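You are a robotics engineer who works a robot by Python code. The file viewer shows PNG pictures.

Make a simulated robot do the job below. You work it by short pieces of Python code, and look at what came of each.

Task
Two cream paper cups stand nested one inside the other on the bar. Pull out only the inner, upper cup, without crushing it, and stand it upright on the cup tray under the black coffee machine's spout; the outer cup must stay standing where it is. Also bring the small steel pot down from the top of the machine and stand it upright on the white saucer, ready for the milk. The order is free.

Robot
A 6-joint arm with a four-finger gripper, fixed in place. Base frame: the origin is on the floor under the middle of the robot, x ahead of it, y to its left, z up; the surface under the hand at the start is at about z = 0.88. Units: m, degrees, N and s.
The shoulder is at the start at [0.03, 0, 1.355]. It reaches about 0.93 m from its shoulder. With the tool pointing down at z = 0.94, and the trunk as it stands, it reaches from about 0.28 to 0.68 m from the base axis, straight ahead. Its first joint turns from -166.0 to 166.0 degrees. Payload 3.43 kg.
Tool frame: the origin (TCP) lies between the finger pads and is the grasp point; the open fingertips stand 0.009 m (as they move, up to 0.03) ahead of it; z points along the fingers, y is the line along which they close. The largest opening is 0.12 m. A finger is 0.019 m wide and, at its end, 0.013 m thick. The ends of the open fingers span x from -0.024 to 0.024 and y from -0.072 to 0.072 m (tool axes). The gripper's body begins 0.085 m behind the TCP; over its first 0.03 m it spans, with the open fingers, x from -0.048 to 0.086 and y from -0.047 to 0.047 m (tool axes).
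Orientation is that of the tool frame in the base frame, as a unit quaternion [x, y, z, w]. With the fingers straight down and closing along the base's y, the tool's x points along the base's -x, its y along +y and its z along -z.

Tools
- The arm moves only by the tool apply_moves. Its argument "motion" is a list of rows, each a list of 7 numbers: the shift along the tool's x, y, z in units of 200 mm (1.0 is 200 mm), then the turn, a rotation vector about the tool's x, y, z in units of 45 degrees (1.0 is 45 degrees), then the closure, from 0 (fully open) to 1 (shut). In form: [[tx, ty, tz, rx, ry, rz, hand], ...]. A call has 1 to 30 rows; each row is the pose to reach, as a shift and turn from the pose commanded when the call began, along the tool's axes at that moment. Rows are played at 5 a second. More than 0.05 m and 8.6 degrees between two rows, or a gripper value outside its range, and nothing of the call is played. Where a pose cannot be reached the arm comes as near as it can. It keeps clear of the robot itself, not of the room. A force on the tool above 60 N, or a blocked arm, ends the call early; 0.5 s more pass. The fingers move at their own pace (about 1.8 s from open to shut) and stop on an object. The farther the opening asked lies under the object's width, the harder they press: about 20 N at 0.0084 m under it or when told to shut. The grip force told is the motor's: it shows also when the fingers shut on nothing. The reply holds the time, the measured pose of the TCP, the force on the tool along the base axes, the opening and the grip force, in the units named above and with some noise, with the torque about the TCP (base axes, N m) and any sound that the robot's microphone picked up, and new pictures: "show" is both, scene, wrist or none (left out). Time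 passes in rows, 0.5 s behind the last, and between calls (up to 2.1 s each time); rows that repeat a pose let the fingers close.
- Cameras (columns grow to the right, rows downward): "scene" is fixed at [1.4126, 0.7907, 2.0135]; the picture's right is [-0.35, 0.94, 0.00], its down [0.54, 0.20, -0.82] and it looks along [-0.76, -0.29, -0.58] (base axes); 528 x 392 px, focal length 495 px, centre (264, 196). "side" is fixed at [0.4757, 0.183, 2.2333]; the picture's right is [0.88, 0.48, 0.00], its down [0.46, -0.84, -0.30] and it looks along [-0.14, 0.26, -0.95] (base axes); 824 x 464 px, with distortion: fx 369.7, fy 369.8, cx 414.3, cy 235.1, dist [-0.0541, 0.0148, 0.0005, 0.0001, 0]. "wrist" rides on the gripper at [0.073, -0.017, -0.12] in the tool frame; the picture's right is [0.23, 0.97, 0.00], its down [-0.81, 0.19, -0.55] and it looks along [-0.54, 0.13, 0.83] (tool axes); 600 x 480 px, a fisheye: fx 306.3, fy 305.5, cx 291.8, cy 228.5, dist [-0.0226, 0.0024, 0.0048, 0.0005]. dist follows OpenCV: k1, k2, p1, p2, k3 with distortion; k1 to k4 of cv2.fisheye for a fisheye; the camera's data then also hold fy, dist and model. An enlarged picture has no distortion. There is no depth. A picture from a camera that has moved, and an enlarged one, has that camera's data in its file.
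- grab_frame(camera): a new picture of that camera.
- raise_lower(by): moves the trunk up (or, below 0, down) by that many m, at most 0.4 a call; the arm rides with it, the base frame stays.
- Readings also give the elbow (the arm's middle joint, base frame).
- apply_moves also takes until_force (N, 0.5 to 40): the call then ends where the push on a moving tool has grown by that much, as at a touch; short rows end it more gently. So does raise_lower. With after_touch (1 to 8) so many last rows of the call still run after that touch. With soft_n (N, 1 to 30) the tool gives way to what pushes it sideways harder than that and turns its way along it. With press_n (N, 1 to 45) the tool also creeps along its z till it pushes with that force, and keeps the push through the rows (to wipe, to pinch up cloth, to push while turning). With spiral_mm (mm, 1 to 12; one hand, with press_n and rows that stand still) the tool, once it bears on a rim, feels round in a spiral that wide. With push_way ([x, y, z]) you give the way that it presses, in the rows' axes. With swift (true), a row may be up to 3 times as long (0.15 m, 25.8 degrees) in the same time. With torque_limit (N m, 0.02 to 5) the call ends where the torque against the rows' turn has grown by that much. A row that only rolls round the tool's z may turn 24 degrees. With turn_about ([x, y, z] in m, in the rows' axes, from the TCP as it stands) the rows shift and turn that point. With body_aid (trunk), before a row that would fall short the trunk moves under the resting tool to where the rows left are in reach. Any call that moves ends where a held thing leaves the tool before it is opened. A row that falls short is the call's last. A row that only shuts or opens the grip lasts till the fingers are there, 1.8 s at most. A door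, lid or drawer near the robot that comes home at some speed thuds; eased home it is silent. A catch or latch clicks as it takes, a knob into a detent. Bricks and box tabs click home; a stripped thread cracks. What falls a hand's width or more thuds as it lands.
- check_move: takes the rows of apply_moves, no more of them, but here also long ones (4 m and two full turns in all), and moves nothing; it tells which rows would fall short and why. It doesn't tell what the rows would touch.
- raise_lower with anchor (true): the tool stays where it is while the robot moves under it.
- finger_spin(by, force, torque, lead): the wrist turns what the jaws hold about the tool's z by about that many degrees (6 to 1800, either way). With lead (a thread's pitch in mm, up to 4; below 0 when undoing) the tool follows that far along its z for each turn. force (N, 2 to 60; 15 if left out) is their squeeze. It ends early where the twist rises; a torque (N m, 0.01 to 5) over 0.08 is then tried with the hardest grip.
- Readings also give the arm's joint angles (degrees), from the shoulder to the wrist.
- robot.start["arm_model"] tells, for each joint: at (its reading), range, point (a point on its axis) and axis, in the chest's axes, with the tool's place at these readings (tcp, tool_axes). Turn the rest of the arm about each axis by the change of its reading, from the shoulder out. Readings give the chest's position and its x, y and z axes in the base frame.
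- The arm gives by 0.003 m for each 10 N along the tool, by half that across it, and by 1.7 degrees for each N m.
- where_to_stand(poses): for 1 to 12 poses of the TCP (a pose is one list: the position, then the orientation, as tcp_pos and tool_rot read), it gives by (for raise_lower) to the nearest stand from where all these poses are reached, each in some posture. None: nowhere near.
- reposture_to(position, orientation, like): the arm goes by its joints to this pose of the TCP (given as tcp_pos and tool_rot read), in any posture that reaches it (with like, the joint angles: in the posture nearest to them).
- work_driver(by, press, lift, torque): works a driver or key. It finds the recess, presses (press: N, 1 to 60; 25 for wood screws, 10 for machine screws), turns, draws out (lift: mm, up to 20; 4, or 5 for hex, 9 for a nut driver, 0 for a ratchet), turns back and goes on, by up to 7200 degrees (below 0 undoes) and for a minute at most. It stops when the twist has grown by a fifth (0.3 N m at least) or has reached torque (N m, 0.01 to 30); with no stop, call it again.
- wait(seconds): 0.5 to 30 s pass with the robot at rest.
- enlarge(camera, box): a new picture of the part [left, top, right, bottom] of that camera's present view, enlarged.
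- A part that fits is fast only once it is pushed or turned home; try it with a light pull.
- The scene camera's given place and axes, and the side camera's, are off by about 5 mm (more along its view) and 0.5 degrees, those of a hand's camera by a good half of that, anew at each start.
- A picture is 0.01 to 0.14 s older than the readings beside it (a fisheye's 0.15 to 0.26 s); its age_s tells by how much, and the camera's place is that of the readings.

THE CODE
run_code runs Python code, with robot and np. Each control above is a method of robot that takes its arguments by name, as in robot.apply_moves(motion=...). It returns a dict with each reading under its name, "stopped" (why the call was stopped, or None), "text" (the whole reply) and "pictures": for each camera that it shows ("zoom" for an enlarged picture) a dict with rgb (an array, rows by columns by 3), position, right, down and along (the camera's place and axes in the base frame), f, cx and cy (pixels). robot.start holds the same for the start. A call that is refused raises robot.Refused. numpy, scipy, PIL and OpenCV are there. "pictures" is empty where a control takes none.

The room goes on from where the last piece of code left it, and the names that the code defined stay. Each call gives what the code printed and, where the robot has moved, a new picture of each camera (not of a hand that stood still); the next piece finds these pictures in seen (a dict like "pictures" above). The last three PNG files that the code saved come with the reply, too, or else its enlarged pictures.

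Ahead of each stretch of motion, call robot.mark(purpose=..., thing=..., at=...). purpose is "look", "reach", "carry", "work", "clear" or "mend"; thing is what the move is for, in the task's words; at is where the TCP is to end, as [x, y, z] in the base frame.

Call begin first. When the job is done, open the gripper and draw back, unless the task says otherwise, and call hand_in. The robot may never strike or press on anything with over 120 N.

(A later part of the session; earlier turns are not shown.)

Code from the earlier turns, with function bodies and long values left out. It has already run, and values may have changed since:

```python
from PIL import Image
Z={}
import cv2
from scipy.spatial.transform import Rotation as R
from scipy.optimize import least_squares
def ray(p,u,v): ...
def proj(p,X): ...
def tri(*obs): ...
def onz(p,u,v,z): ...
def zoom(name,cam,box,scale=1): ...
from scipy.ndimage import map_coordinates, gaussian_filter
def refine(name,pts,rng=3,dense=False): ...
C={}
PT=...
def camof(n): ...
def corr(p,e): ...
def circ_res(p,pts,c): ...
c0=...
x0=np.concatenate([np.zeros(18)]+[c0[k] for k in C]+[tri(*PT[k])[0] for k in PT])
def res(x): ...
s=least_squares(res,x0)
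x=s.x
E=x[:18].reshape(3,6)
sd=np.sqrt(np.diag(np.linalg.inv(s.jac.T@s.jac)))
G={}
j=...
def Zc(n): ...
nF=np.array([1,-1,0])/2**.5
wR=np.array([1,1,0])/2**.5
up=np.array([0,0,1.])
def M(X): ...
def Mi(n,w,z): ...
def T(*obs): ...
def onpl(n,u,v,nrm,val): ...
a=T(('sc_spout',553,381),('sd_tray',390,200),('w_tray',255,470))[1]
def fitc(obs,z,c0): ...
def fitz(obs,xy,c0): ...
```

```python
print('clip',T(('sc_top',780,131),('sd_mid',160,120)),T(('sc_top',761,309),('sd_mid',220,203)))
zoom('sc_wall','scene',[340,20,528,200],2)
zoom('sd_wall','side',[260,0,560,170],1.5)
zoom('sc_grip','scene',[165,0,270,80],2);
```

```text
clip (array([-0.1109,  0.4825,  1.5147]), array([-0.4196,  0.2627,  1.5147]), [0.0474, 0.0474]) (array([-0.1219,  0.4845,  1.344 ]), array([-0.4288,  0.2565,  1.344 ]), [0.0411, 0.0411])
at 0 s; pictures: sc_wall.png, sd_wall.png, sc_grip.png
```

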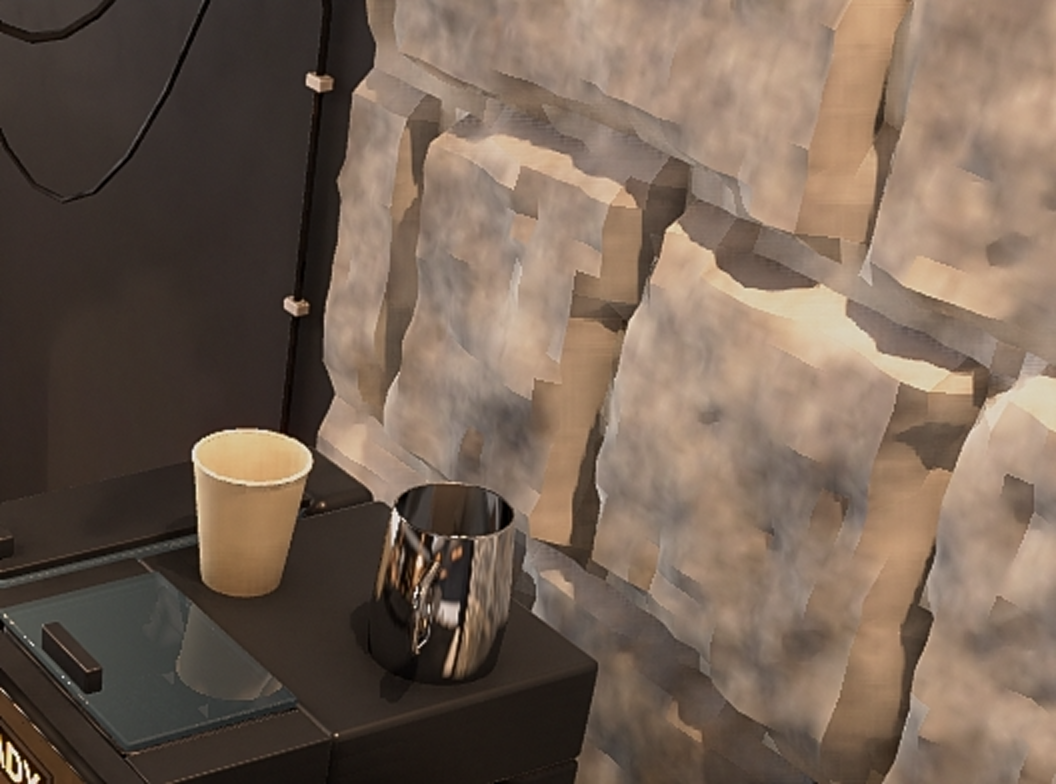

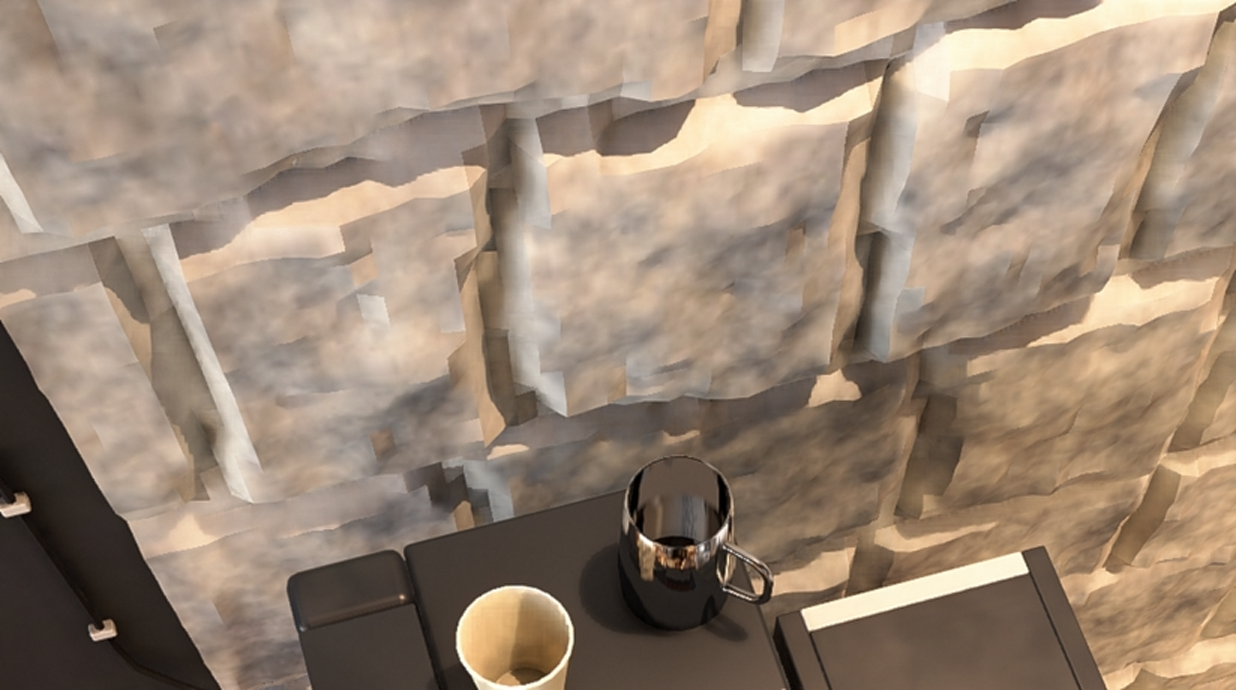

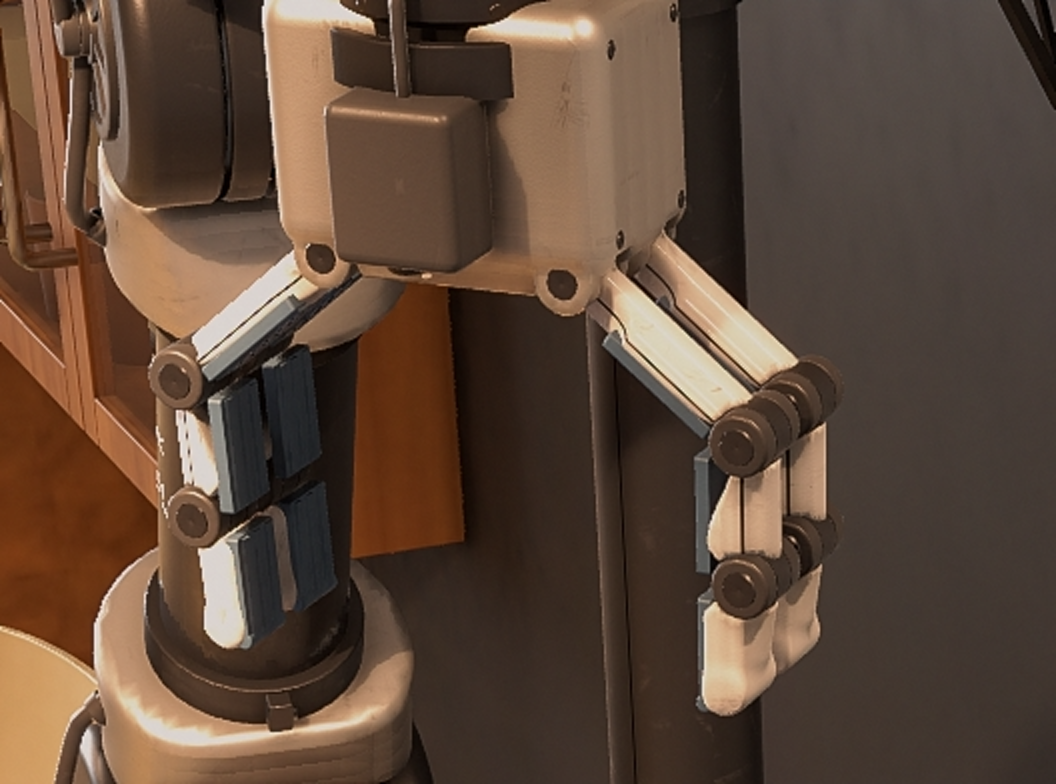

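```python
print('clip',T(('sc_top',761,309),('sd_mid',160,120)))
for a,b in [((472,440),(384,441)),((519,272),(372,308)),((898,384),(846,123)),((820,287),(728,95)),((836,497),(800,232)),((573,270),(458,262))]:
    print('wall',T(('sc_wall',)+a,('sd_wall',)+b))
st=robot.start; P0=np.array(st['tcp_pos']); R0=R.from_quat(st['tool_rot'])
for nm,uv in dict(b1=(320,258),b2=(561,285),k1=(172,380),k2=(736,445),d1=(191,521),d2=(738,591),tip1=(250,647),tip2=(702,708),padtop=(700,600),padtop1=(240,535),mid=(697,572),midtop=(696,457),bodytop=(585,25)).items():
    print(nm,R0.inv().apply(onpl('sc_grip',*uv,np.array([1.,0,0]),P0[0]+0.026)-P0))
am=st['arm_model']
def fk(q,cz=1.3548,allp=False):
    Rm=np.eye(3);t=np.zeros(3);pts=[]
    for i in range(7):
        p=np.array(am['point'][i]);a=np.array(am['axis'][i]); pts.append(Rm@p+t)
        if not a.any(): continue
        Ri=R.from_rotvec(a/np.linalg.norm(a)*np.radians(q[i]-am['at'][i])).as_matrix()
        t=t+Rm@(p-Ri@p);Rm=Rm@Ri
    off=np.array([0,0,cz])
    P=Rm@np.array(am['tcp'])+t+off;Rt=Rm@np.array(am['tool_axes']).T
    return (P,Rt,np.array(pts)+off) if allp else (P,Rt)
IDX=[0,1,3,4,5,6]
def ik(P,Rt,q0,cz=1.3548):
    Rt=Rt.as_matrix(); lo=np.array(am['range'])[IDX,0];hi=np.array(am['range'])[IDX,1]
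    def f(v):
        q=np.zeros(7);q[IDX]=v;p,r=fk(q,cz)
        return np.concatenate([(p-P)*100,R.from_matrix(r@Rt.T).as_rotvec()*20])
    s=least_squares(f,np.clip(np.array(q0)[IDX],lo+.01,hi-.01),bounds=(lo,hi)); q=np.zeros(7);q[IDX]=s.x
    return q,np.linalg.norm(s.fun)
def ori(yaw,pitch):
    y,p=np.radians([yaw,pitch]); z=np.array([np.cos(y)*np.cos(p),np.sin(y)*np.cos(p),-np.sin(p)]); yy=np.array([-np.sin(y),np.cos(y),0])
    return R.from_matrix(np.stack([np.cross(yy,z),yy,z],1))
q0=np.array(st['joint angles'])
for nm,P,o in [('pot',[.224,.69,1.37],(30,55)),('pot',[.224,.69,1.37],(35,50)),('pot hi',[.21,.68,1.47],(30,55)),('pot hi',[.20,.67,1.45],(35,50)),('saucer',[.629,.134,.96],(20,55)),('saucer',[.629,.134,.96],(-10,50)),('cup',[.72,.298,1.004],(15,20)),('cup',[.72,.298,1.004],(25,20)),('mid',[.6,.35,1.1],(70,20)),('tray',[.408,.415,1.075],(115,20)),('tray',[.408,.415,1.075],(135,20))]:
    q,e=ik(np.array(P),ori(*o),q0); print(nm,o,q.round(1),round(e,3),fk(q,allp=True)[2][[3,5]].ravel()); q0=q
```

```text
clip (array([-0.2234,  0.5028,  1.3261]), array([-0.5135,  0.1976,  1.3261]), [0.0002, 0.0002])
wall (array([-0.009 ,  0.6733,  1.3375]), array([-0.4825,  0.4697,  1.3375]), [0.0006, 0.0006])
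wall (array([-0.0001,  0.686 ,  1.4658]), array([-0.4852,  0.485 ,  1.4658]), [0.0018, 0.0018])
wall (array([0.2209, 0.9103, 1.5191]), array([-0.4875,  0.7999,  1.5191]), [0.0004, 0.0004])
wall (array([0.1594, 0.8647, 1.5459]), array([-0.4987,  0.7241,  1.5459]), [0.0028, 0.0028])
wall (array([0.2058, 0.8953, 1.4392]), array([-0.4875,  0.7786,  1.4392]), [0.0013, 0.0013])
wall (array([0.0456, 0.7234, 1.4909]), array([-0.4793,  0.5438,  1.4909]), [0.0001, 0.0001])
b1 [-0.0261 -0.0312 -0.0926]
b2 [-0.0259  0.0304 -0.0925]
k1 [-0.0261 -0.0739 -0.0597]
k2 [-0.0259  0.0728 -0.0604]
d1 [-0.0261 -0.0726 -0.0256]
d2 [-0.0259  0.072  -0.0258]
tip1 [-0.0261 -0.0596  0.0043]
tip2 [-0.0259  0.0615  0.004 ]
padtop [-0.0259  0.0621 -0.0225]
padtop1 [-0.0261 -0.0594 -0.0237]
mid [-0.0259  0.0617 -0.0291]
midtop [-0.0259  0.0626 -0.0564]
bodytop [-0.0259  0.0398 -0.1503]
pot (30, 55) [-83.5  50.1   0.   42.9 -29.9  67.5  60.3] 0.0 [0.0635 0.2932 1.5531 0.1008 0.6189 1.5731]
pot (35, 50) [-84.   44.5   0.   55.7 -35.5  56.6  62.8] 0.0 [0.0588 0.2726 1.5812 0.0934 0.5986 1.56  ]
pot hi (30, 55) [-84.7  56.5   0.   12.4 -27.9  88.4  49.6] 0.342 [0.0592 0.314  1.5191 0.0862 0.604  1.6708]
pot hi (35, 50) [-86.1  39.5   0.   50.7 -33.2  66.   58.4] 0.0 [0.0472 0.2528 1.6042 0.0694 0.5786 1.64  ]
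saucer (20, 55) [-10.4  66.3   0.   96.  -18.3 -17.8   9.6] 0.0 [0.3632 0.0612 1.4628 0.4953 0.0853 1.1631]
saucer (-10, 50) [-20.1  68.1   0.   95.3  45.7 -26.7 -18.6] 0.0 [0.3511 0.1175 1.4522 0.472  0.1617 1.15  ]
cup (15, 20) [-27.1  81.3   0.   74.6  15.7 -46.6  -6.8] 0.0 [0.3462 0.1617 1.3716 0.4949 0.2377 1.0888]
cup (25, 20) [-22.6  81.    0.   75.6  -3.1 -46.6   1.3] 0.0 [0.3577 0.1366 1.3736 0.5088 0.1995 1.0888]
mid (70, 20) [-15.   65.8   0.   89.5 -65.8 -57.6  23.9] 0.0 [0.3563 0.0872 1.466  0.5203 0.131  1.1848]
tray (115, 20) [ -23.2   70.3    0.    84.4 -100.5  -72.8   26.5] 0.0 [0.3476 0.1359 1.4391 0.5065 0.2038 1.1598]
tray (135, 20) [ -24.7   79.8    0.    58.9 -118.1  -87.6   38.3] 0.0 [0.352  0.1485 1.3807 0.5728 0.2502 1.1598]
at 0 s; pictures: none, as the robot has not moved
```

```python
def circle(c,z,r,n=90):
    t=np.linspace(0,2*np.pi,n); return np.stack([c[0]+r*np.cos(t),c[1]+r*np.sin(t),np.full(n,z)],1)
def overlay(p,curves,fn,scale=1):
    im=cv2.resize(p['rgb'],None,fx=scale,fy=scale,interpolation=cv2.INTER_CUBIC).copy()
    for c in curves: cv2.polylines(im,[((proj(p,c)*scale-.5)*16).astype(np.int32)],False,(0,255,0),1,cv2.LINE_AA,4)
    Image.fromarray(im).save(fn)
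prof=[(1.303,.039),(1.315,.0415),(1.335,.0415),(1.355,.0405),(1.38,.0385),(1.403,.0362)]
overlay(Zc('sc_pot'),[circle(G['pot'],z,r) for z,r in prof],'o1.png',2)
overlay(Zc('sd_pot'),[circle(G['pot'],z,r) for z,r in prof],'o2.png',1.5)
def boxpts(x,y,z,d=0.006):
    g=[np.linspace(a,b,max(2,int(abs(b-a)/d)+2)) for a,b in(x,y,z)]
    I=np.stack(np.meshgrid(*g,indexing='ij'),-1); m=np.ones(I.shape[:3],bool); m[1:-1,1:-1,1:-1]=False
    return I[m]
def grip_pts(w):
    ky=w/2+.013; kz=-.09+np.sqrt(.053**2-(ky-.031)**2); F=[];K=[]
    for s in(1,-1):
        for xr in((.005,.024),(-.024,-.005)): F.append(boxpts(xr,(s*w/2,s*(w/2+.013)),(kz,kz+.066),.004))
        K.append(boxpts((-.027,.027),(s*(ky-.008),s*(ky+.009)),(kz-.008,kz+.042)))
        for t in np.linspace(0,1,6): 
            yy=.031+(ky-.031)*t; zz=-.09+(kz+.09)*t; K.append(boxpts((-.025,.025),(s*yy-.007,s*yy+.007),(zz-.007,zz+.007),.012))
    B=[boxpts((-.03,.03),(-.047,.047),(-.16,-.085),.01),boxpts((-.05,-.03),(-.02,.02),(-.14,-.095),.01),boxpts((.03,.10),(-.047,.015),(-.16,-.098),.01),boxpts((-.05,.05),(-.05,.05),(-.2,-.16),.015)]
    return dict(pad=np.vstack(F),knuckle=np.vstack(K),body=np.vstack(B))
def sd_box(X,n,w,z):
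    Q=np.stack([X@nF,X@wR,X[:,2]],1); lo=np.array([n[0],w[0],z[0]]);hi=np.array([n[1],w[1],z[1]])
    d=np.maximum(lo-Q,Q-hi); return np.linalg.norm(np.maximum(d,0),axis=1)+np.minimum(d.max(1),0)
def sd_cone(X,c,z0,z1,r0,r1):
    r=np.interp(X[:,2],[z0,z1],[r0,r1]); d=np.stack([np.linalg.norm(X[:,:2]-c[:2],axis=1)-r,np.maximum(z0-X[:,2],X[:,2]-z1)],1)
    return np.linalg.norm(np.maximum(d,0),axis=1)+np.minimum(d.max(1),0)
def sd_seg(X,a,b,r):
    a=np.array(a);b=np.array(b);t=np.clip((X-a)@(b-a)/((b-a)@(b-a)),0,1);return np.linalg.norm(X-a-t[:,None]*(b-a),axis=1)-r
OB=dict(machine=lambda X:sd_box(X,(-.42,-.06),(.385,.70),(.88,1.305)),lid=lambda X:sd_box(X,(-.22,-.08),(.39,.67),(1.3,1.33)),
 buttons=lambda X:sd_box(X,(-.06,-.048),(.48,.69),(1.2,1.24)),spout=lambda X:sd_box(X,(-.065,.021),(.544,.618),(1.121,1.187)),
 tray=lambda X:sd_box(X,(-.06,.054),(.498,.666),(.88,.986)),trayh=lambda X:sd_box(X,(.05,.087),(.53,.634),(.935,.949)),
 fridge=lambda X:sd_box(X,(-.33,.027),(.715,.97),(.88,1.255)),fridgeh=lambda X:sd_box(X,(.02,.075),(.745,.763),(1.04,1.22)),
 wall=lambda X:X@nF+.475,bar=lambda X:sd_box(X,(-.45,2),(.33,.95),(.8,.885)),
 cup3=lambda X:sd_cone(X,G['cup3'],1.303,1.392,.026,.0386),pot=lambda X:sd_cone(X,G['pot'],1.303,1.403,.044,.0365),
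 handle=lambda X:np.minimum(sd_seg(X,(.262,.6856,1.385),(.296,.6837,1.380),.005),sd_seg(X,(.296,.6837,1.38),(.294,.6837,1.345),.005)),
 outer=lambda X:sd_cone(X,G['outer'],.883,.9725,.027,.0385),inner=lambda X:sd_cone(X,G['inner'],.915,1.0045,.026,.0375))
def clearance(poses,skip=()):
    best={}
    for i,(P,Rr,w) in enumerate(poses):
        for part,pts in grip_pts(w).items():
            X=Rr.apply(pts)+P
            for k,f in OB.items():
                if k in skip: continue
                d=f(X).min()
                if k not in best or d<best[k][0]: best[k]=(round(float(d),4),part,i)
    return {k:v for k,v in best.items() if v[0]<0.06}
from scipy.interpolate import BSpline
def plan(ctrl,v=0.2,wv=36,ramp=0.6):
    """ctrl rows: x,y,z,yaw,pitch,width -> rows at 5 Hz along a clamped B-spline, eased at both ends"""
    c=np.array(ctrl,float);k=min(2,len(c)-1)
    kn=np.r_[np.zeros(k),np.linspace(0,1,len(c)-k+1),np.ones(k)]; u=np.linspace(0,1,400); S=BSpline(kn,c,k)(u)
    Rs=R.concatenate([ori(a,b) for a,b in S[:,3:5]])
    dt=np.maximum.reduce([np.linalg.norm(np.diff(S[:,:3],axis=0),axis=1)/v,np.degrees((Rs[:-1].inv()*Rs[1:]).magnitude())/wv,np.abs(np.diff(S[:,5]))/0.06])+1e-9
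    s=np.r_[0,np.cumsum(dt)]; ramp=min(ramp,s[-1]+.2); N=max(2,int(np.ceil((s[-1]+ramp)*5))); tt=np.linspace(0,N/5,N*20+1)
    vel=np.sin(np.pi/2*np.clip(np.minimum(tt,tt[-1]-tt)/ramp,0,1))**2; pos=np.r_[0,np.cumsum((vel[1:]+vel[:-1])/2)]; pos*=s[-1]/pos[-1]
    return np.stack([np.interp(pos[20::20],s,S[:,j]) for j in range(6)],1)
def poses_of(pl): return [(r[:3],ori(r[3],r[4]),r[5]) for r in pl]
cur=np.array([0.3689,0.2712,1.598,0,90,0.12])
def rows_of(pl):
    Ri=ori(cur[3],cur[4]).inv()
    return [[float(a) for a in np.r_[Ri.apply(P-cur[:3])/.2,np.degrees((Ri*Rr).as_rotvec())/45,np.clip(1-w/.12,0,1)]] for P,Rr,w in poses_of(pl)]
last=robot.start
def test(pl,skip=(),verbose=False):
    q=np.array(last['joint angles']);Q=[q];em=0
    for P,Rr,w in poses_of(pl):
        q,e=ik(P,Rr,q,last['chest position'][2]);Q.append(q);em=max(em,e)
    Q=np.array(Q)
    if verbose: print(np.c_[pl[:,:3].round(3),pl[:,3:5].round(0),Q[1:,IDX].round(0)])
    print('rows',len(pl),'ik err',round(em,3),'max dq',np.abs(np.diff(Q,axis=0)).max(0).round(1),'end',Q[-1].round(1)); print(clearance(poses_of(pl),skip))
    rr=rows_of(pl)
    if len(rr)>30: rr=[rr[i] for i in np.linspace(0,len(rr)-1,30).round().astype(int)]
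    print(robot.check_move(motion=rr)['text'])
def go(pl,**kw):
    global cur,last
    last=robot.apply_moves(motion=rows_of(pl),**kw); print(last['text'])
    cur=np.array(pl[-1],float)
    print('err',np.array(last['tcp_pos'])-cur[:3],np.degrees((R.from_quat(last['tool_rot'])*ori(*cur[3:5]).inv()).as_rotvec()))
    return last
def hdir(y): return np.array([np.cos(np.radians(y)),np.sin(np.radians(y)),0])
for yaw,pit,z,back in [(30,50,1.365,.006),(35,50,1.365,.006),(30,55,1.365,.006),(28,50,1.36,.006),(25,50,1.36,.006),(30,45,1.365,.006),(30,50,1.37,.006)]:
    P=np.r_[G['pot'][:2],z]-back*hdir(yaw)
    print(yaw,pit,z,ik(P+[0,0,.05],ori(yaw,pit),[-80,50,0,45,-30,60,60])[0].round(0),clearance([(P,ori(yaw,pit),w) for w in(.11,.10,.08)]))
```

```text
30 50 1.365 [-85.  47.   0.  44. -35.  68.  62.] {'machine': (0.026, 'pad', 2), 'lid': (0.048, 'pad', 0), 'wall': (0.0528, 'body', 2), 'cup3': (0.008, 'knuckle', 0), 'pot': (-0.0014, 'pad', 2), 'handle': (0.0194, 'pad', 2)}
35 50 1.365 [-84.  43.   0.  50. -33.  63.  59.] {'machine': (0.026, 'pad', 2), 'lid': (0.0458, 'pad', 0), 'wall': (0.0586, 'knuckle', 0), 'cup3': (0.0003, 'body', 2), 'pot': (-0.0014, 'pad', 2), 'handle': (0.0163, 'pad', 2)}
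30 55 1.365 [-84.  51.   0.  33. -29.  75.  56.] {'machine': (0.0264, 'pad', 2), 'lid': (0.0485, 'pad', 0), 'wall': (0.0552, 'knuckle', 0), 'cup3': (0.0122, 'body', 0), 'pot': (-0.0013, 'pad', 2), 'handle': (0.0198, 'pad', 2)}
28 50 1.36 [-86.  48.   0.  42. -35.  70.  64.] {'machine': (0.021, 'pad', 2), 'lid': (0.0473, 'pad', 0), 'wall': (0.0474, 'body', 0), 'cup3': (0.0066, 'knuckle', 0), 'pot': (-0.0018, 'pad', 2), 'handle': (0.0229, 'pad', 2)}
25 50 1.36 [-86.  51.   0.  37. -36.  74.  66.] {'machine': (0.021, 'pad', 2), 'lid': (0.0484, 'pad', 0), 'wall': (0.0397, 'body', 2), 'cup3': (0.0048, 'knuckle', 0), 'pot': (-0.0018, 'pad', 2), 'handle': (0.0246, 'pad', 2)}
30 45 1.365 [-86.  44.   0.  51. -41.  63.  69.] {'machine': (0.0259, 'pad', 2), 'lid': (0.0475, 'pad', 0), 'wall': (0.0502, 'body', 2), 'cup3': (0.0062, 'knuckle', 0), 'pot': (-0.0016, 'pad', 2), 'handle': (0.0187, 'pad', 2)}
30 50 1.37 [-85.  47.   0.  43. -34.  69.  62.] {'machine': (0.031, 'pad', 2), 'lid': (0.0495, 'pad', 0), 'wall': (0.0528, 'body', 2), 'cup3': (0.0102, 'knuckle', 0), 'pot': (-0.001, 'pad', 2), 'handle': (0.0171, 'pad', 2)}
at 0 s; pictures: o1.png, o2.png
```

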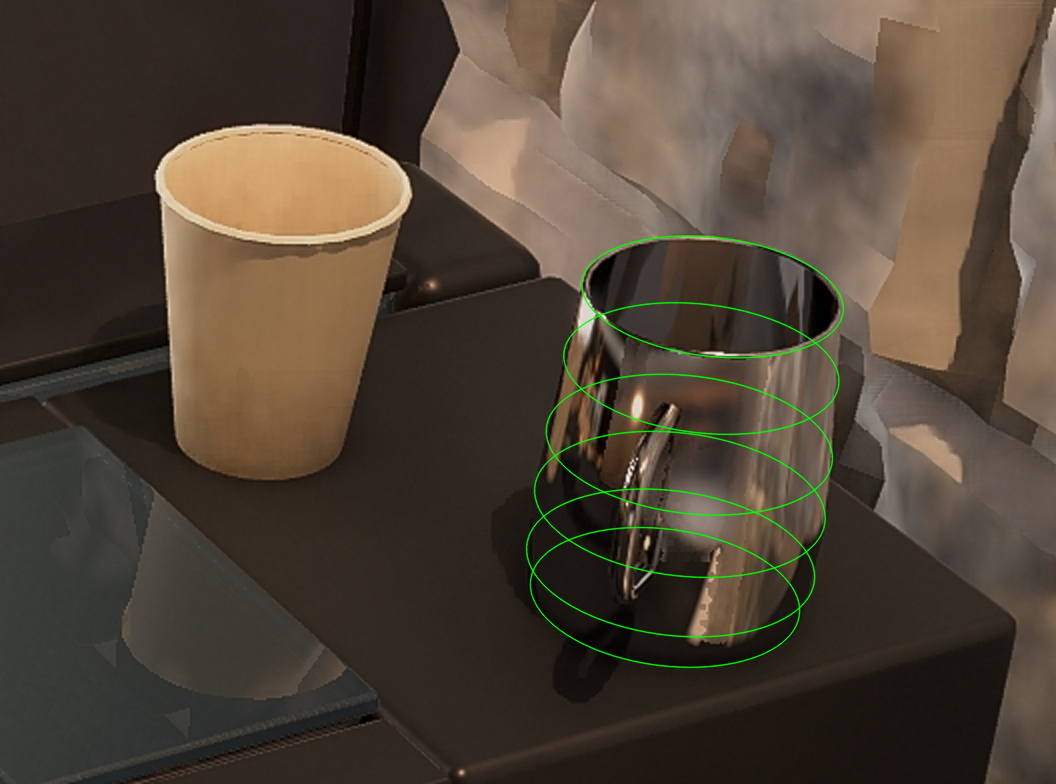

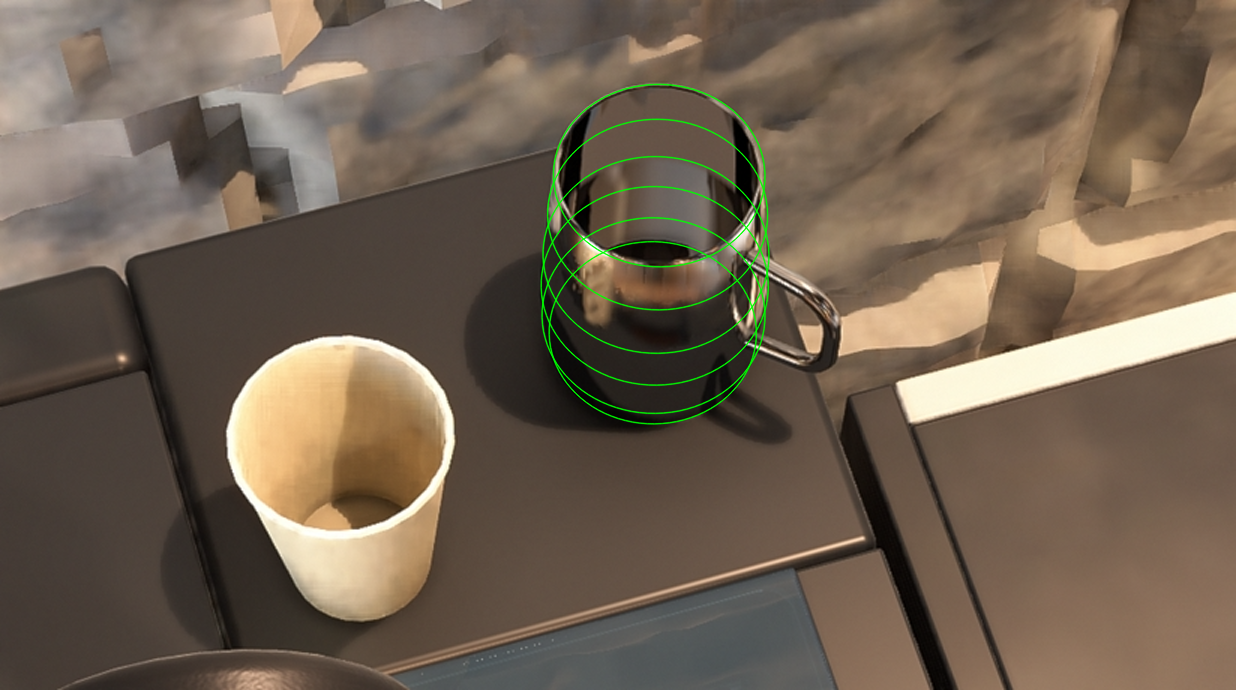

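```python
yawP,pitP=32,54
gp=np.r_[G['pot'][:2],1.376]-.006*hdir(yawP)
pre=gp-.04*hdir(yawP)+[0,0,.068]
print(gp,pre,clearance([(gp+(pre-gp)*t,ori(yawP,pitP),.108) for t in np.linspace(0,1,8)]))
pl1=plan([cur,[.27,.50,1.55,22,66,.114],[.19,.62,1.48,yawP,pitP,.11],[*pre,yawP,pitP,.108]])
test(pl1,verbose=True)
```

```text
[0.2191 0.6866 1.376 ] [0.1852 0.6654 1.444 ] {'machine': (0.0448, 'pad', 0), 'lid': (0.0516, 'pad', 0), 'wall': (0.0487, 'knuckle', 7), 'cup3': (0.0135, 'body', 0), 'pot': (0.0144, 'pad', 0), 'handle': (0.0248, 'pad', 0)}
[[  0.368   0.274   1.597   0.     90.    -39.     19.     46.     -0.    114.     39.   ]
 [  0.36    0.292   1.594   2.     88.    -42.     19.     48.     -2.    112.     40.   ]
 [  0.346   0.324   1.587   5.     84.    -48.     18.     51.     -4.    107.     41.   ]
 [  0.33    0.359   1.579   8.     81.    -53.     18.     53.     -7.    103.     43.   ]
 [  0.315   0.393   1.57   12.     77.    -59.     18.     54.     -9.     99.     45.   ]
 [  0.299   0.428   1.562  15.     74.    -64.     19.     55.    -12.     95.     47.   ]
 [  0.283   0.462   1.552  18.     70.    -68.     21.     56.    -15.     91.     48.   ]
 [  0.266   0.496   1.542  21.     67.    -73.     23.     56.    -18.     87.     50.   ]
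 [  0.249   0.529   1.53   24.     63.    -76.     25.     56.    -21.     83.     52.   ]
 [  0.23    0.56    1.515  27.     60.    -80.     27.     56.    -24.     79.     54.   ]
 [  0.212   0.589   1.497  29.     57.    -83.     29.     56.    -27.     75.     56.   ]
 [  0.198   0.619   1.478  31.     55.    -85.     33.     54.    -29.     73.     58.   ]
 [  0.188   0.647   1.458  32.     54.    -86.     38.     50.    -30.     72.     59.   ]
 [  0.185   0.663   1.446  32.     54.    -87.     41.     46.    -30.     72.     59.   ]
 [  0.185   0.665   1.444  32.     54.    -87.     42.     45.    -30.     73.     59.   ]]
rows 15 ik err 0.0 max dq [5.7 4.9 0.  4.5 2.9 4.5 2.4] end [-86.9  42.2   0.   45.1 -30.3  72.6  58.9]
{'wall': (0.0487, 'knuckle', 14), 'cup3': (0.0333, 'pad', 14), 'pot': (0.0408, 'pad', 14)}
would fall short: row 6, 7, 8, 9, 10, 11, 12, 13, 14, 15 (row 6: the arm would meet the robot's body; short by 0.03 m and 4.0 degrees; no clear posture reaches the last pose from here; with body_aid the robot looks for a place from which the rows are in reach)
at 0 s; pictures: scene, wrist, side
```

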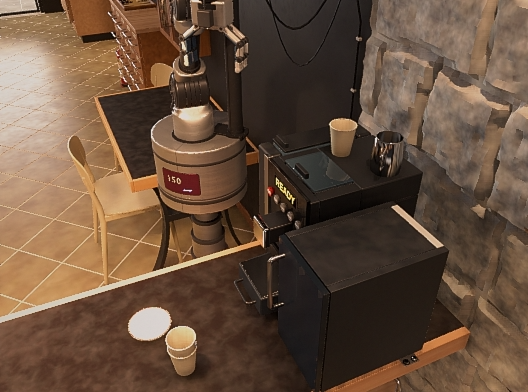

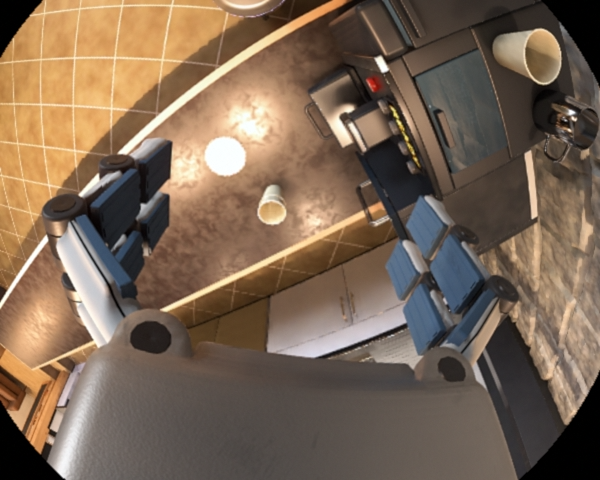

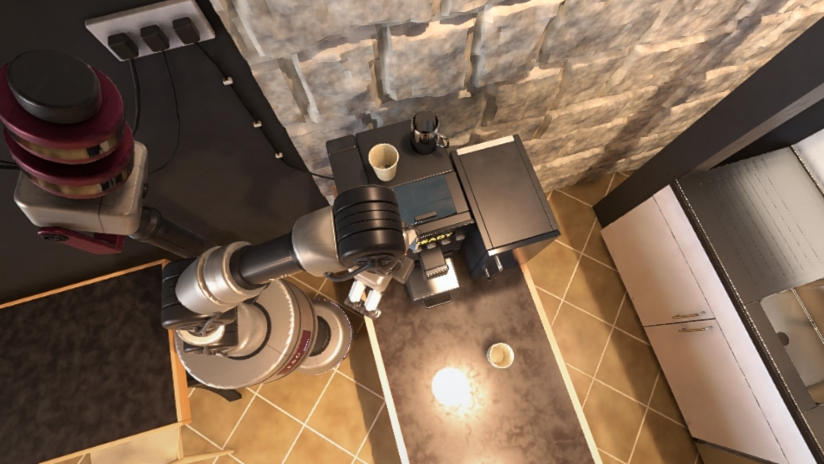

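```python
def short(t): return t.split('\n')[0][:230]
for yaw in (35,45,60,75,90,110,125,135,150,175):
    for pit in (15,35,55):
        P=np.r_[G['pot'][:2],1.376]-.006*hdir(yaw)
        q,e=ik(P,ori(yaw,pit),[-70,40,0,60,0,50,0])
        r=robot.where_to_stand(poses=[[float(a) for a in np.r_[P,ori(yaw,pit).as_quat()]]])
        print(yaw,pit,q[IDX].round(0),round(e,2),short(r['text']))
```

```text
35 15 [-91.  41.  84. -97.  54. 123.] 0.0 by: None
35 35 [-88.  39.  72. -62.  48.  88.] 0.0 by: None
35 55 [-83.  46.  49. -29.  63.  57.] 0.0 by: 0.1
45 15 [ -88.   36.   93. -111.   44.  131.] 0.0 by: None
45 35 [-85.  35.  80. -64.  36.  85.] 0.0 by: None
45 55 [-81.  42.  57. -25.  54.  46.] 0.0 by: 0.1
60 15 [-81.  32. 101.  40. -33. -29.] 0.0 by: 0.1
60 35 [-80.  31.  88. -64.  18.  74.] 0.0 by: 0.1
60 55 [-78.  38.  64. -14.  45.  25.] 0.0 by: 0.1
75 15 [-74.  30. 104.  -2. -29.   2.] 0.0 by: 0.1
75 35 [-74.  29.  90.   8.   6.  -9.] 0.0 by: 0.1
75 55 [-74.  37.  66.   1.  42.  -1.] 0.0 by: 0.1
90 15 [ -66.   32.  100.  137.   34. -148.] 0.0 by: 0.0
90 35 [-68.  31.  87.  64.  20. -76.] 0.0 by: 0.0
90 55 [-70.  38.  63.  16.  46. -27.] 0.0 by: 0.1
110 15 [ -59.   39.   87.  101.   50. -125.] 0.0 by: 0.0
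110 35 [-62.  38.  75.  63.  43. -87.] 0.0 by: 0.1
110 55 [-66.  44.  52.  28.  60. -53.] 0.0 by: 0.1
125 15 [ -56.   48.   70.   86.   65. -115.] 0.0 by: 0.1
125 35 [-59.  47.  59.  58.  62. -90.] 0.0 by: 0.1
125 55 [-64.  54.  34.  31.  75. -65.] 0.0 by: 0.1
135 15 [ -55.   56.   54.   79.   76. -108.] 0.0 by: 0.0
135 35 [-58.  56.  42.  56.  75. -89.] 0.0 by: 0.1
135 55 [-63.  65.  12.  33.  89. -68.] 0.64 by: None
150 15 [-54.  77.  12.  75.  93. -91.] 1.2 by: None
150 35 [-57.  71.  12.  56.  92. -86.] 1.9 by: None
150 55 [-62.  66.  12.  36.  92. -81.] 2.94 by: None
175 15 [-55.  77.  12.  75. 102. -98.] 7.87 by: None
175 35 [ -57.   71.   12.   56.   99. -101.] 7.57 by: None
175 55 [ -62.   66.   12.   36.   97. -102.] 6.94 by: None
at 0 s; pictures: scene, wrist, side
```

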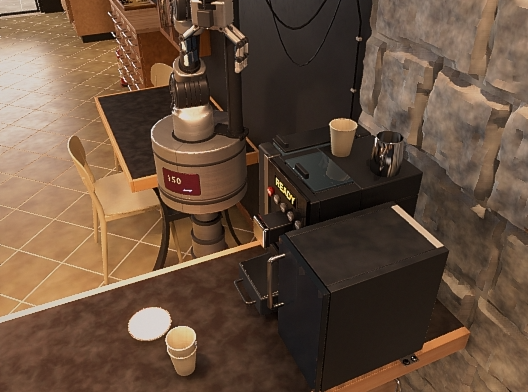

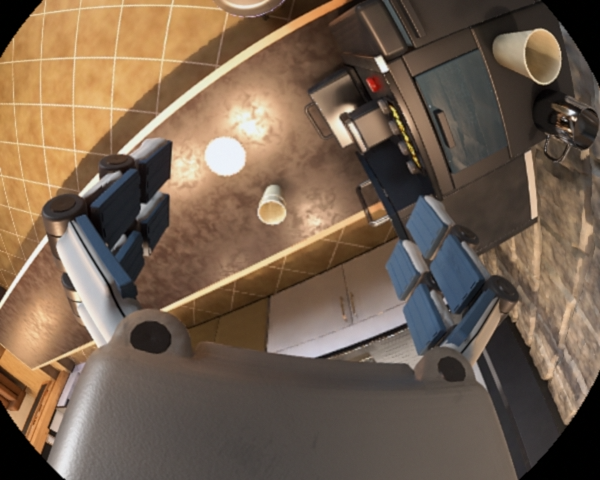

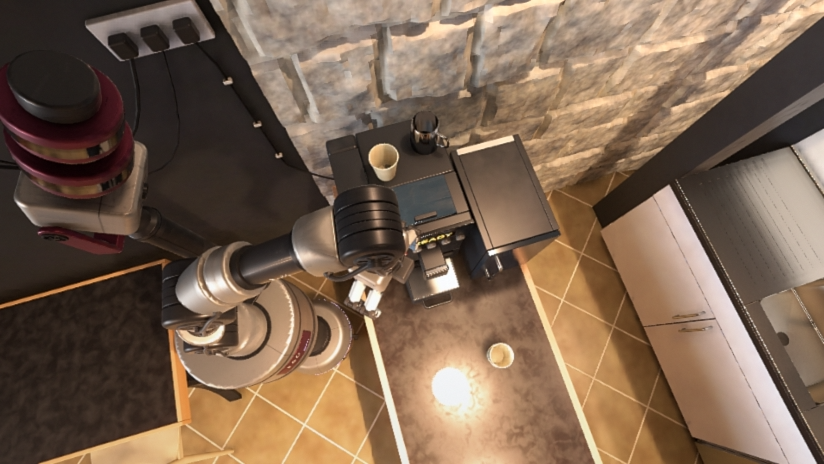

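```python
sdp=corr(robot.start['pictures']['side'],E[1])
c1,d1=ray(Zc('sc_top'),355,300); c2,d2=ray(sdp,170,235)
t=np.linalg.solve(np.c_[d1[:2],-d2[:2]],(c2-c1)[:2]); print('mast',c1+d1*t[0],c2+d2*t[1])
def rows_pr(PR):
    Ri=ori(cur[3],cur[4]).inv()
    return [[float(a) for a in np.r_[Ri.apply(P-cur[:3])/.2,np.degrees((Ri*Rr).as_rotvec())/45,0]] for P,Rr in PR]
def probe(j2,j3,j5=70):
    qs=np.array(last['joint angles']); qa=np.array([-50,j2,0,j3,0,j5,40.])
    Q=[qs+(qa-qs)*t for t in np.linspace(0,1,7)[1:]]+[np.r_[j,qa[1:]] for j in np.arange(-52,-96,-2)]
    PR=[(fk(q)[0],R.from_matrix(fk(q)[1])) for q in Q]
    t=robot.check_move(motion=rows_pr(PR))['text']
    import re
    m=re.search(r'row (\d+)',t); print(j2,j3,Q[int(m.group(1))-1][0] if m else None,t[t.find('('):][:200] if m else t)
for a in [(20,50),(30,50),(40,50),(50,50),(60,40),(70,30),(80,30)]: probe(*a)
```

```text
mast [-0.0184  0.1386  1.364 ] [-0.0184  0.1386  1.5947]
20 50 -62.0 (row 12: the arm would meet the robot's body; short by 0.018 m and 2.0 degrees; no clear posture reaches the last pose from here; with body_aid the robot looks for a place from which the rows are in r
30 50 -72.0 (row 17: the arm would meet the robot's body; short by 0.016 m and 1.0 degrees; no clear posture reaches the last pose from here; with body_aid the robot looks for a place from which the rows are in r
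40 50 -86.0 (row 24: the arm would meet the robot's body; short by 0.024 m and 2.0 degrees; no clear posture reaches the last pose from here; with body_aid the robot looks for a place from which the rows are in r
50 50 -86.0 (row 24: the arm would meet the robot's body; short by 0.024 m and 2.0 degrees; no clear posture reaches the last pose from here; with body_aid the robot looks for a place from which the rows are in r
60 40 -86.0 (row 24: the arm would meet the robot's body; short by 0.024 m and 2.0 degrees; no clear posture reaches the last pose from here; with body_aid the robot looks for a place from which the rows are in r
70 30 -86.0 (row 24: the arm would meet the robot's body; short by 0.025 m and 2.0 degrees; no clear posture reaches the last pose from here; with body_aid the robot looks for a place from which the rows are in r
80 30 -86.0 (row 24: the arm would meet the robot's body; short by 0.025 m and 2.0 degrees; no clear posture reaches the last pose from here; with body_aid the robot looks for a place from which the rows are in r
at 0 s; pictures: scene, wrist, side
```

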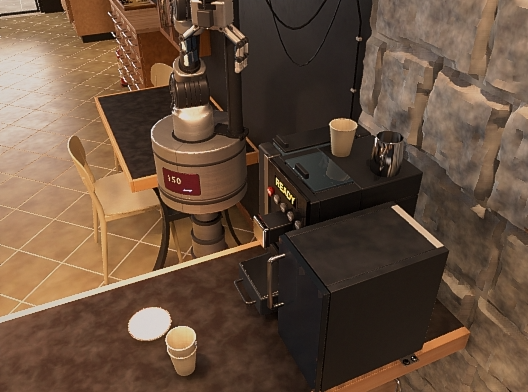

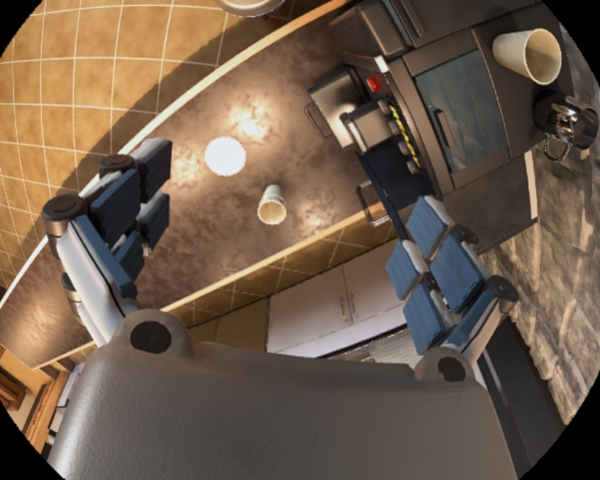

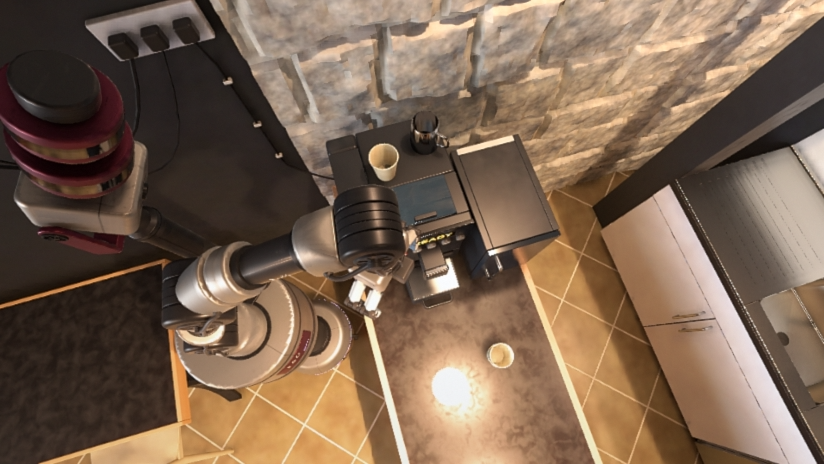

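```python
for yaw in (34,37,40,43):
  for pit in (55,59,62):
    z=1.378
    P=np.r_[G['pot'][:2],z]-.006*hdir(yaw)
    c=clearance([(P,ori(yaw,pit),w) for w in(.105,.08)])
    qa,e=ik(P+[0,-0.02,.055],ori(yaw,pit),[-80,50,0,45,-30,60,60])
    print(yaw,pit,ik(P,ori(yaw,pit),[-80,50,0,45,-30,60,60])[0][[0,1,3]].round(1),qa[[0,1,3]].round(1),round(e,2),c['cup3'],c['handle'])
```

```text
34 55 [-83.3  46.7  47.9] [-83.1  42.4  46.1] 0.0 (0.0121, 'body', 0) (0.012, 'pad', 1)
34 59 [-82.3  49.8  40.3] [-82.   46.1  37.7] 0.0 (0.0198, 'body', 0) (0.0128, 'pad', 1)
34 62 [-81.5  53.2  32.8] [-81.2  50.2  28.8] 0.0 (0.0263, 'body', 1) (0.0132, 'pad', 1)
37 55 [-82.8  45.2  50.7] [-82.6  40.8  49. ] 0.0 (0.009, 'body', 1) (0.0098, 'pad', 1)
37 59 [-81.8  48.2  43.5] [-81.6  44.3  41. ] 0.0 (0.0185, 'body', 1) (0.0107, 'pad', 1)
37 62 [-81.1  51.2  36.5] [-80.8  47.9  33. ] 0.0 (0.0256, 'body', 1) (0.0111, 'pad', 1)
40 55 [-82.3  43.8  53.2] [-82.   39.4  51.5] 0.0 (0.0089, 'body', 0) (0.0077, 'pad', 1)
40 59 [-81.4  46.7  46.2] [-81.1  42.8  43.8] 0.0 (0.0185, 'body', 1) (0.0086, 'pad', 1)
40 62 [-80.7  49.6  39.6] [-80.4  46.2  36.4] 0.0 (0.0256, 'body', 1) (0.0091, 'pad', 1)
43 55 [-81.7  42.6  55.4] [-81.4  38.2  53.7] 0.0 (0.0089, 'body', 0) (0.0056, 'pad', 1)
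43 59 [-80.9  45.5  48.5] [-80.5  41.5  46.2] 0.0 (0.0185, 'body', 1) (0.0064, 'pad', 1)
43 62 [-80.2  48.3  42.2] [-79.9  44.7  39.1] 0.0 (0.0256, 'body', 1) (0.007, 'pad', 1)
at 0 s; pictures: none, as the robot has not moved
```

```python
yawP,pitP=34,59
gp=np.r_[G['pot'][:2],1.378]-.007*hdir(yawP)
pre=gp-.018*hdir(yawP)+[0.003,-.005,.06]
pl1=plan([cur,[.35,.50,1.53,20,68,.114],[.24,.655,1.465,yawP,pitP,.11],[*pre,yawP,pitP,.108]])
test(np.vstack([pl1,plan([pl1[-1],[*gp,yawP,pitP,.108]],v=.08)]),verbose=True)
```

```text
[[  0.369   0.274   1.597   0.     90.    -39.     20.     46.     -0.    114.     39.   ]
 [  0.367   0.293   1.591   2.     88.    -42.     20.     46.     -1.    112.     39.   ]
 [  0.363   0.328   1.581   5.     85.    -46.     21.     47.     -4.    108.     40.   ]
 [  0.359   0.366   1.569   8.     81.    -51.     22.     48.     -6.    103.     41.   ]
 [  0.353   0.403   1.558  12.     78.    -55.     24.     47.     -9.     99.     42.   ]
 [  0.346   0.441   1.546  15.     74.    -59.     26.     47.    -11.     95.     42.   ]
 [  0.337   0.477   1.534  18.     71.    -63.     29.     46.    -13.     92.     43.   ]
 [  0.326   0.513   1.522  21.     68.    -66.     31.     45.    -15.     88.     43.   ]
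 [  0.312   0.548   1.509  24.     65.    -70.     34.     43.    -17.     85.     44.   ]
 [  0.293   0.581   1.496  27.     63.    -73.     37.     41.    -19.     83.     45.   ]
 [  0.27    0.611   1.483  30.     62.    -76.     40.     39.    -20.     81.     46.   ]
 [  0.247   0.638   1.467  32.     60.    -79.     43.     36.    -22.     80.     47.   ]
 [  0.223   0.66    1.451  34.     59.    -82.     46.     34.    -23.     79.     48.   ]
 [  0.209   0.67    1.44   34.     59.    -83.     47.     34.    -23.     78.     50.   ]
 [  0.206   0.671   1.438  34.     59.    -83.     48.     34.    -24.     78.     50.   ]
 [  0.207   0.671   1.437  34.     59.    -83.     48.     34.    -24.     78.     50.   ]
 [  0.208   0.673   1.429  34.     59.    -83.     48.     35.    -24.     77.     50.   ]
 [  0.211   0.676   1.416  34.     59.    -83.     48.     37.    -24.     75.     51.   ]
 [  0.214   0.68    1.4    34.     59.    -83.     49.     39.    -24.     72.     52.   ]
 [  0.217   0.684   1.387  34.     59.    -82.     49.     40.    -24.     71.     52.   ]
 [  0.218   0.686   1.379  34.     59.    -82.     50.     41.    -24.     70.     53.   ]
 [  0.218   0.686   1.378  34.     59.    -82.     50.     41.    -24.     70.     53.   ]]
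rows 22 ik err 0.0 max dq [4.7 3.3 0.  2.7 2.5 4.4 1.5] end [-82.4  49.6   0.   40.8 -24.2  69.6  52.9]
{'machine': (0.0479, 'pad', 21), 'lid': (0.0525, 'pad', 21), 'wall': (0.0596, 'knuckle', 21), 'cup3': (0.02, 'body', 21), 'pot': (0.0144, 'pad', 18), 'handle': (0.0237, 'pad', 21)}
every row is in reach
at 0 s; pictures: scene, wrist, side
```

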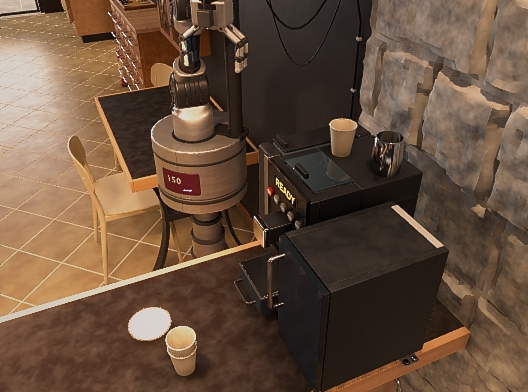

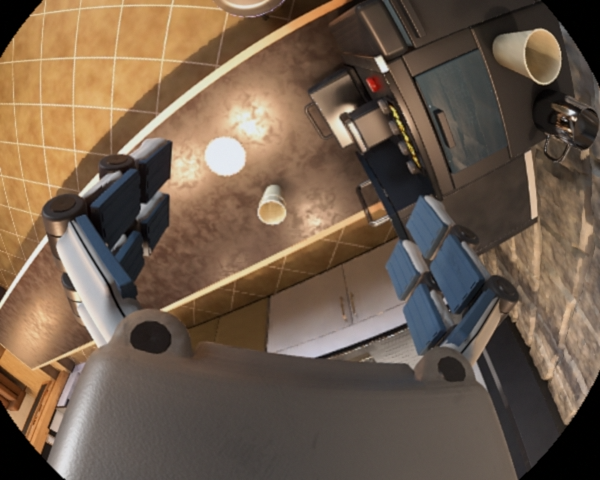

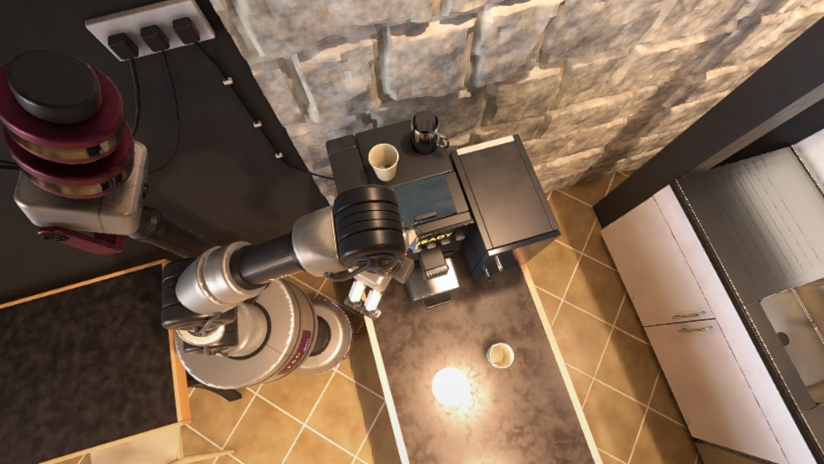

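```python
robot.mark(purpose="reach",thing="small steel pot",at=[float(a) for a in gp])
go(pl1)
w=robot.grab_frame(camera='wrist')['pictures']['wrist']; Z['w_pre']=w
overlay(w,[circle(G['pot'],z,r) for z,r in (prof[0],prof[-1])]+[circle(G['cup3'],1.392,.0386),circle(G['cup3'],1.303,.026)],'o1.png',2)
```

```text
t: 3.5
tcp_pos: [0.2072, 0.6705, 1.4379]
tool_rot: [-0.281, 0.921, 0.078, 0.257]
force: [-0.5, 0.0, 0.5]
torque: [0.02, 0.05, -0.02]
width: 0.109
gripper_force: 0.1
joint angles: [-83.4, 47.8, 0.0, 33.6, -23.8, 78.2, 50.1]
elbow: [0.0601, 0.2865, 1.5629]
joints allow a turn about the tool's z of: [120.0, -220.0]
trunk travel left (down, up): [-0.266, 0.174]
chest position: [-0.0007, -0.0005, 1.3548]
chest axes: [[1.0, 0.0, 0.0], [0.0, 1.0, 0.0], [0.0, 0.0, 1.0]]
err [ 0.0008 -0.0003 -0.0001] [ 0.0587 -0.165  -0.0778]
at 3 s; pictures: scene, wrist, side, o1.png
```

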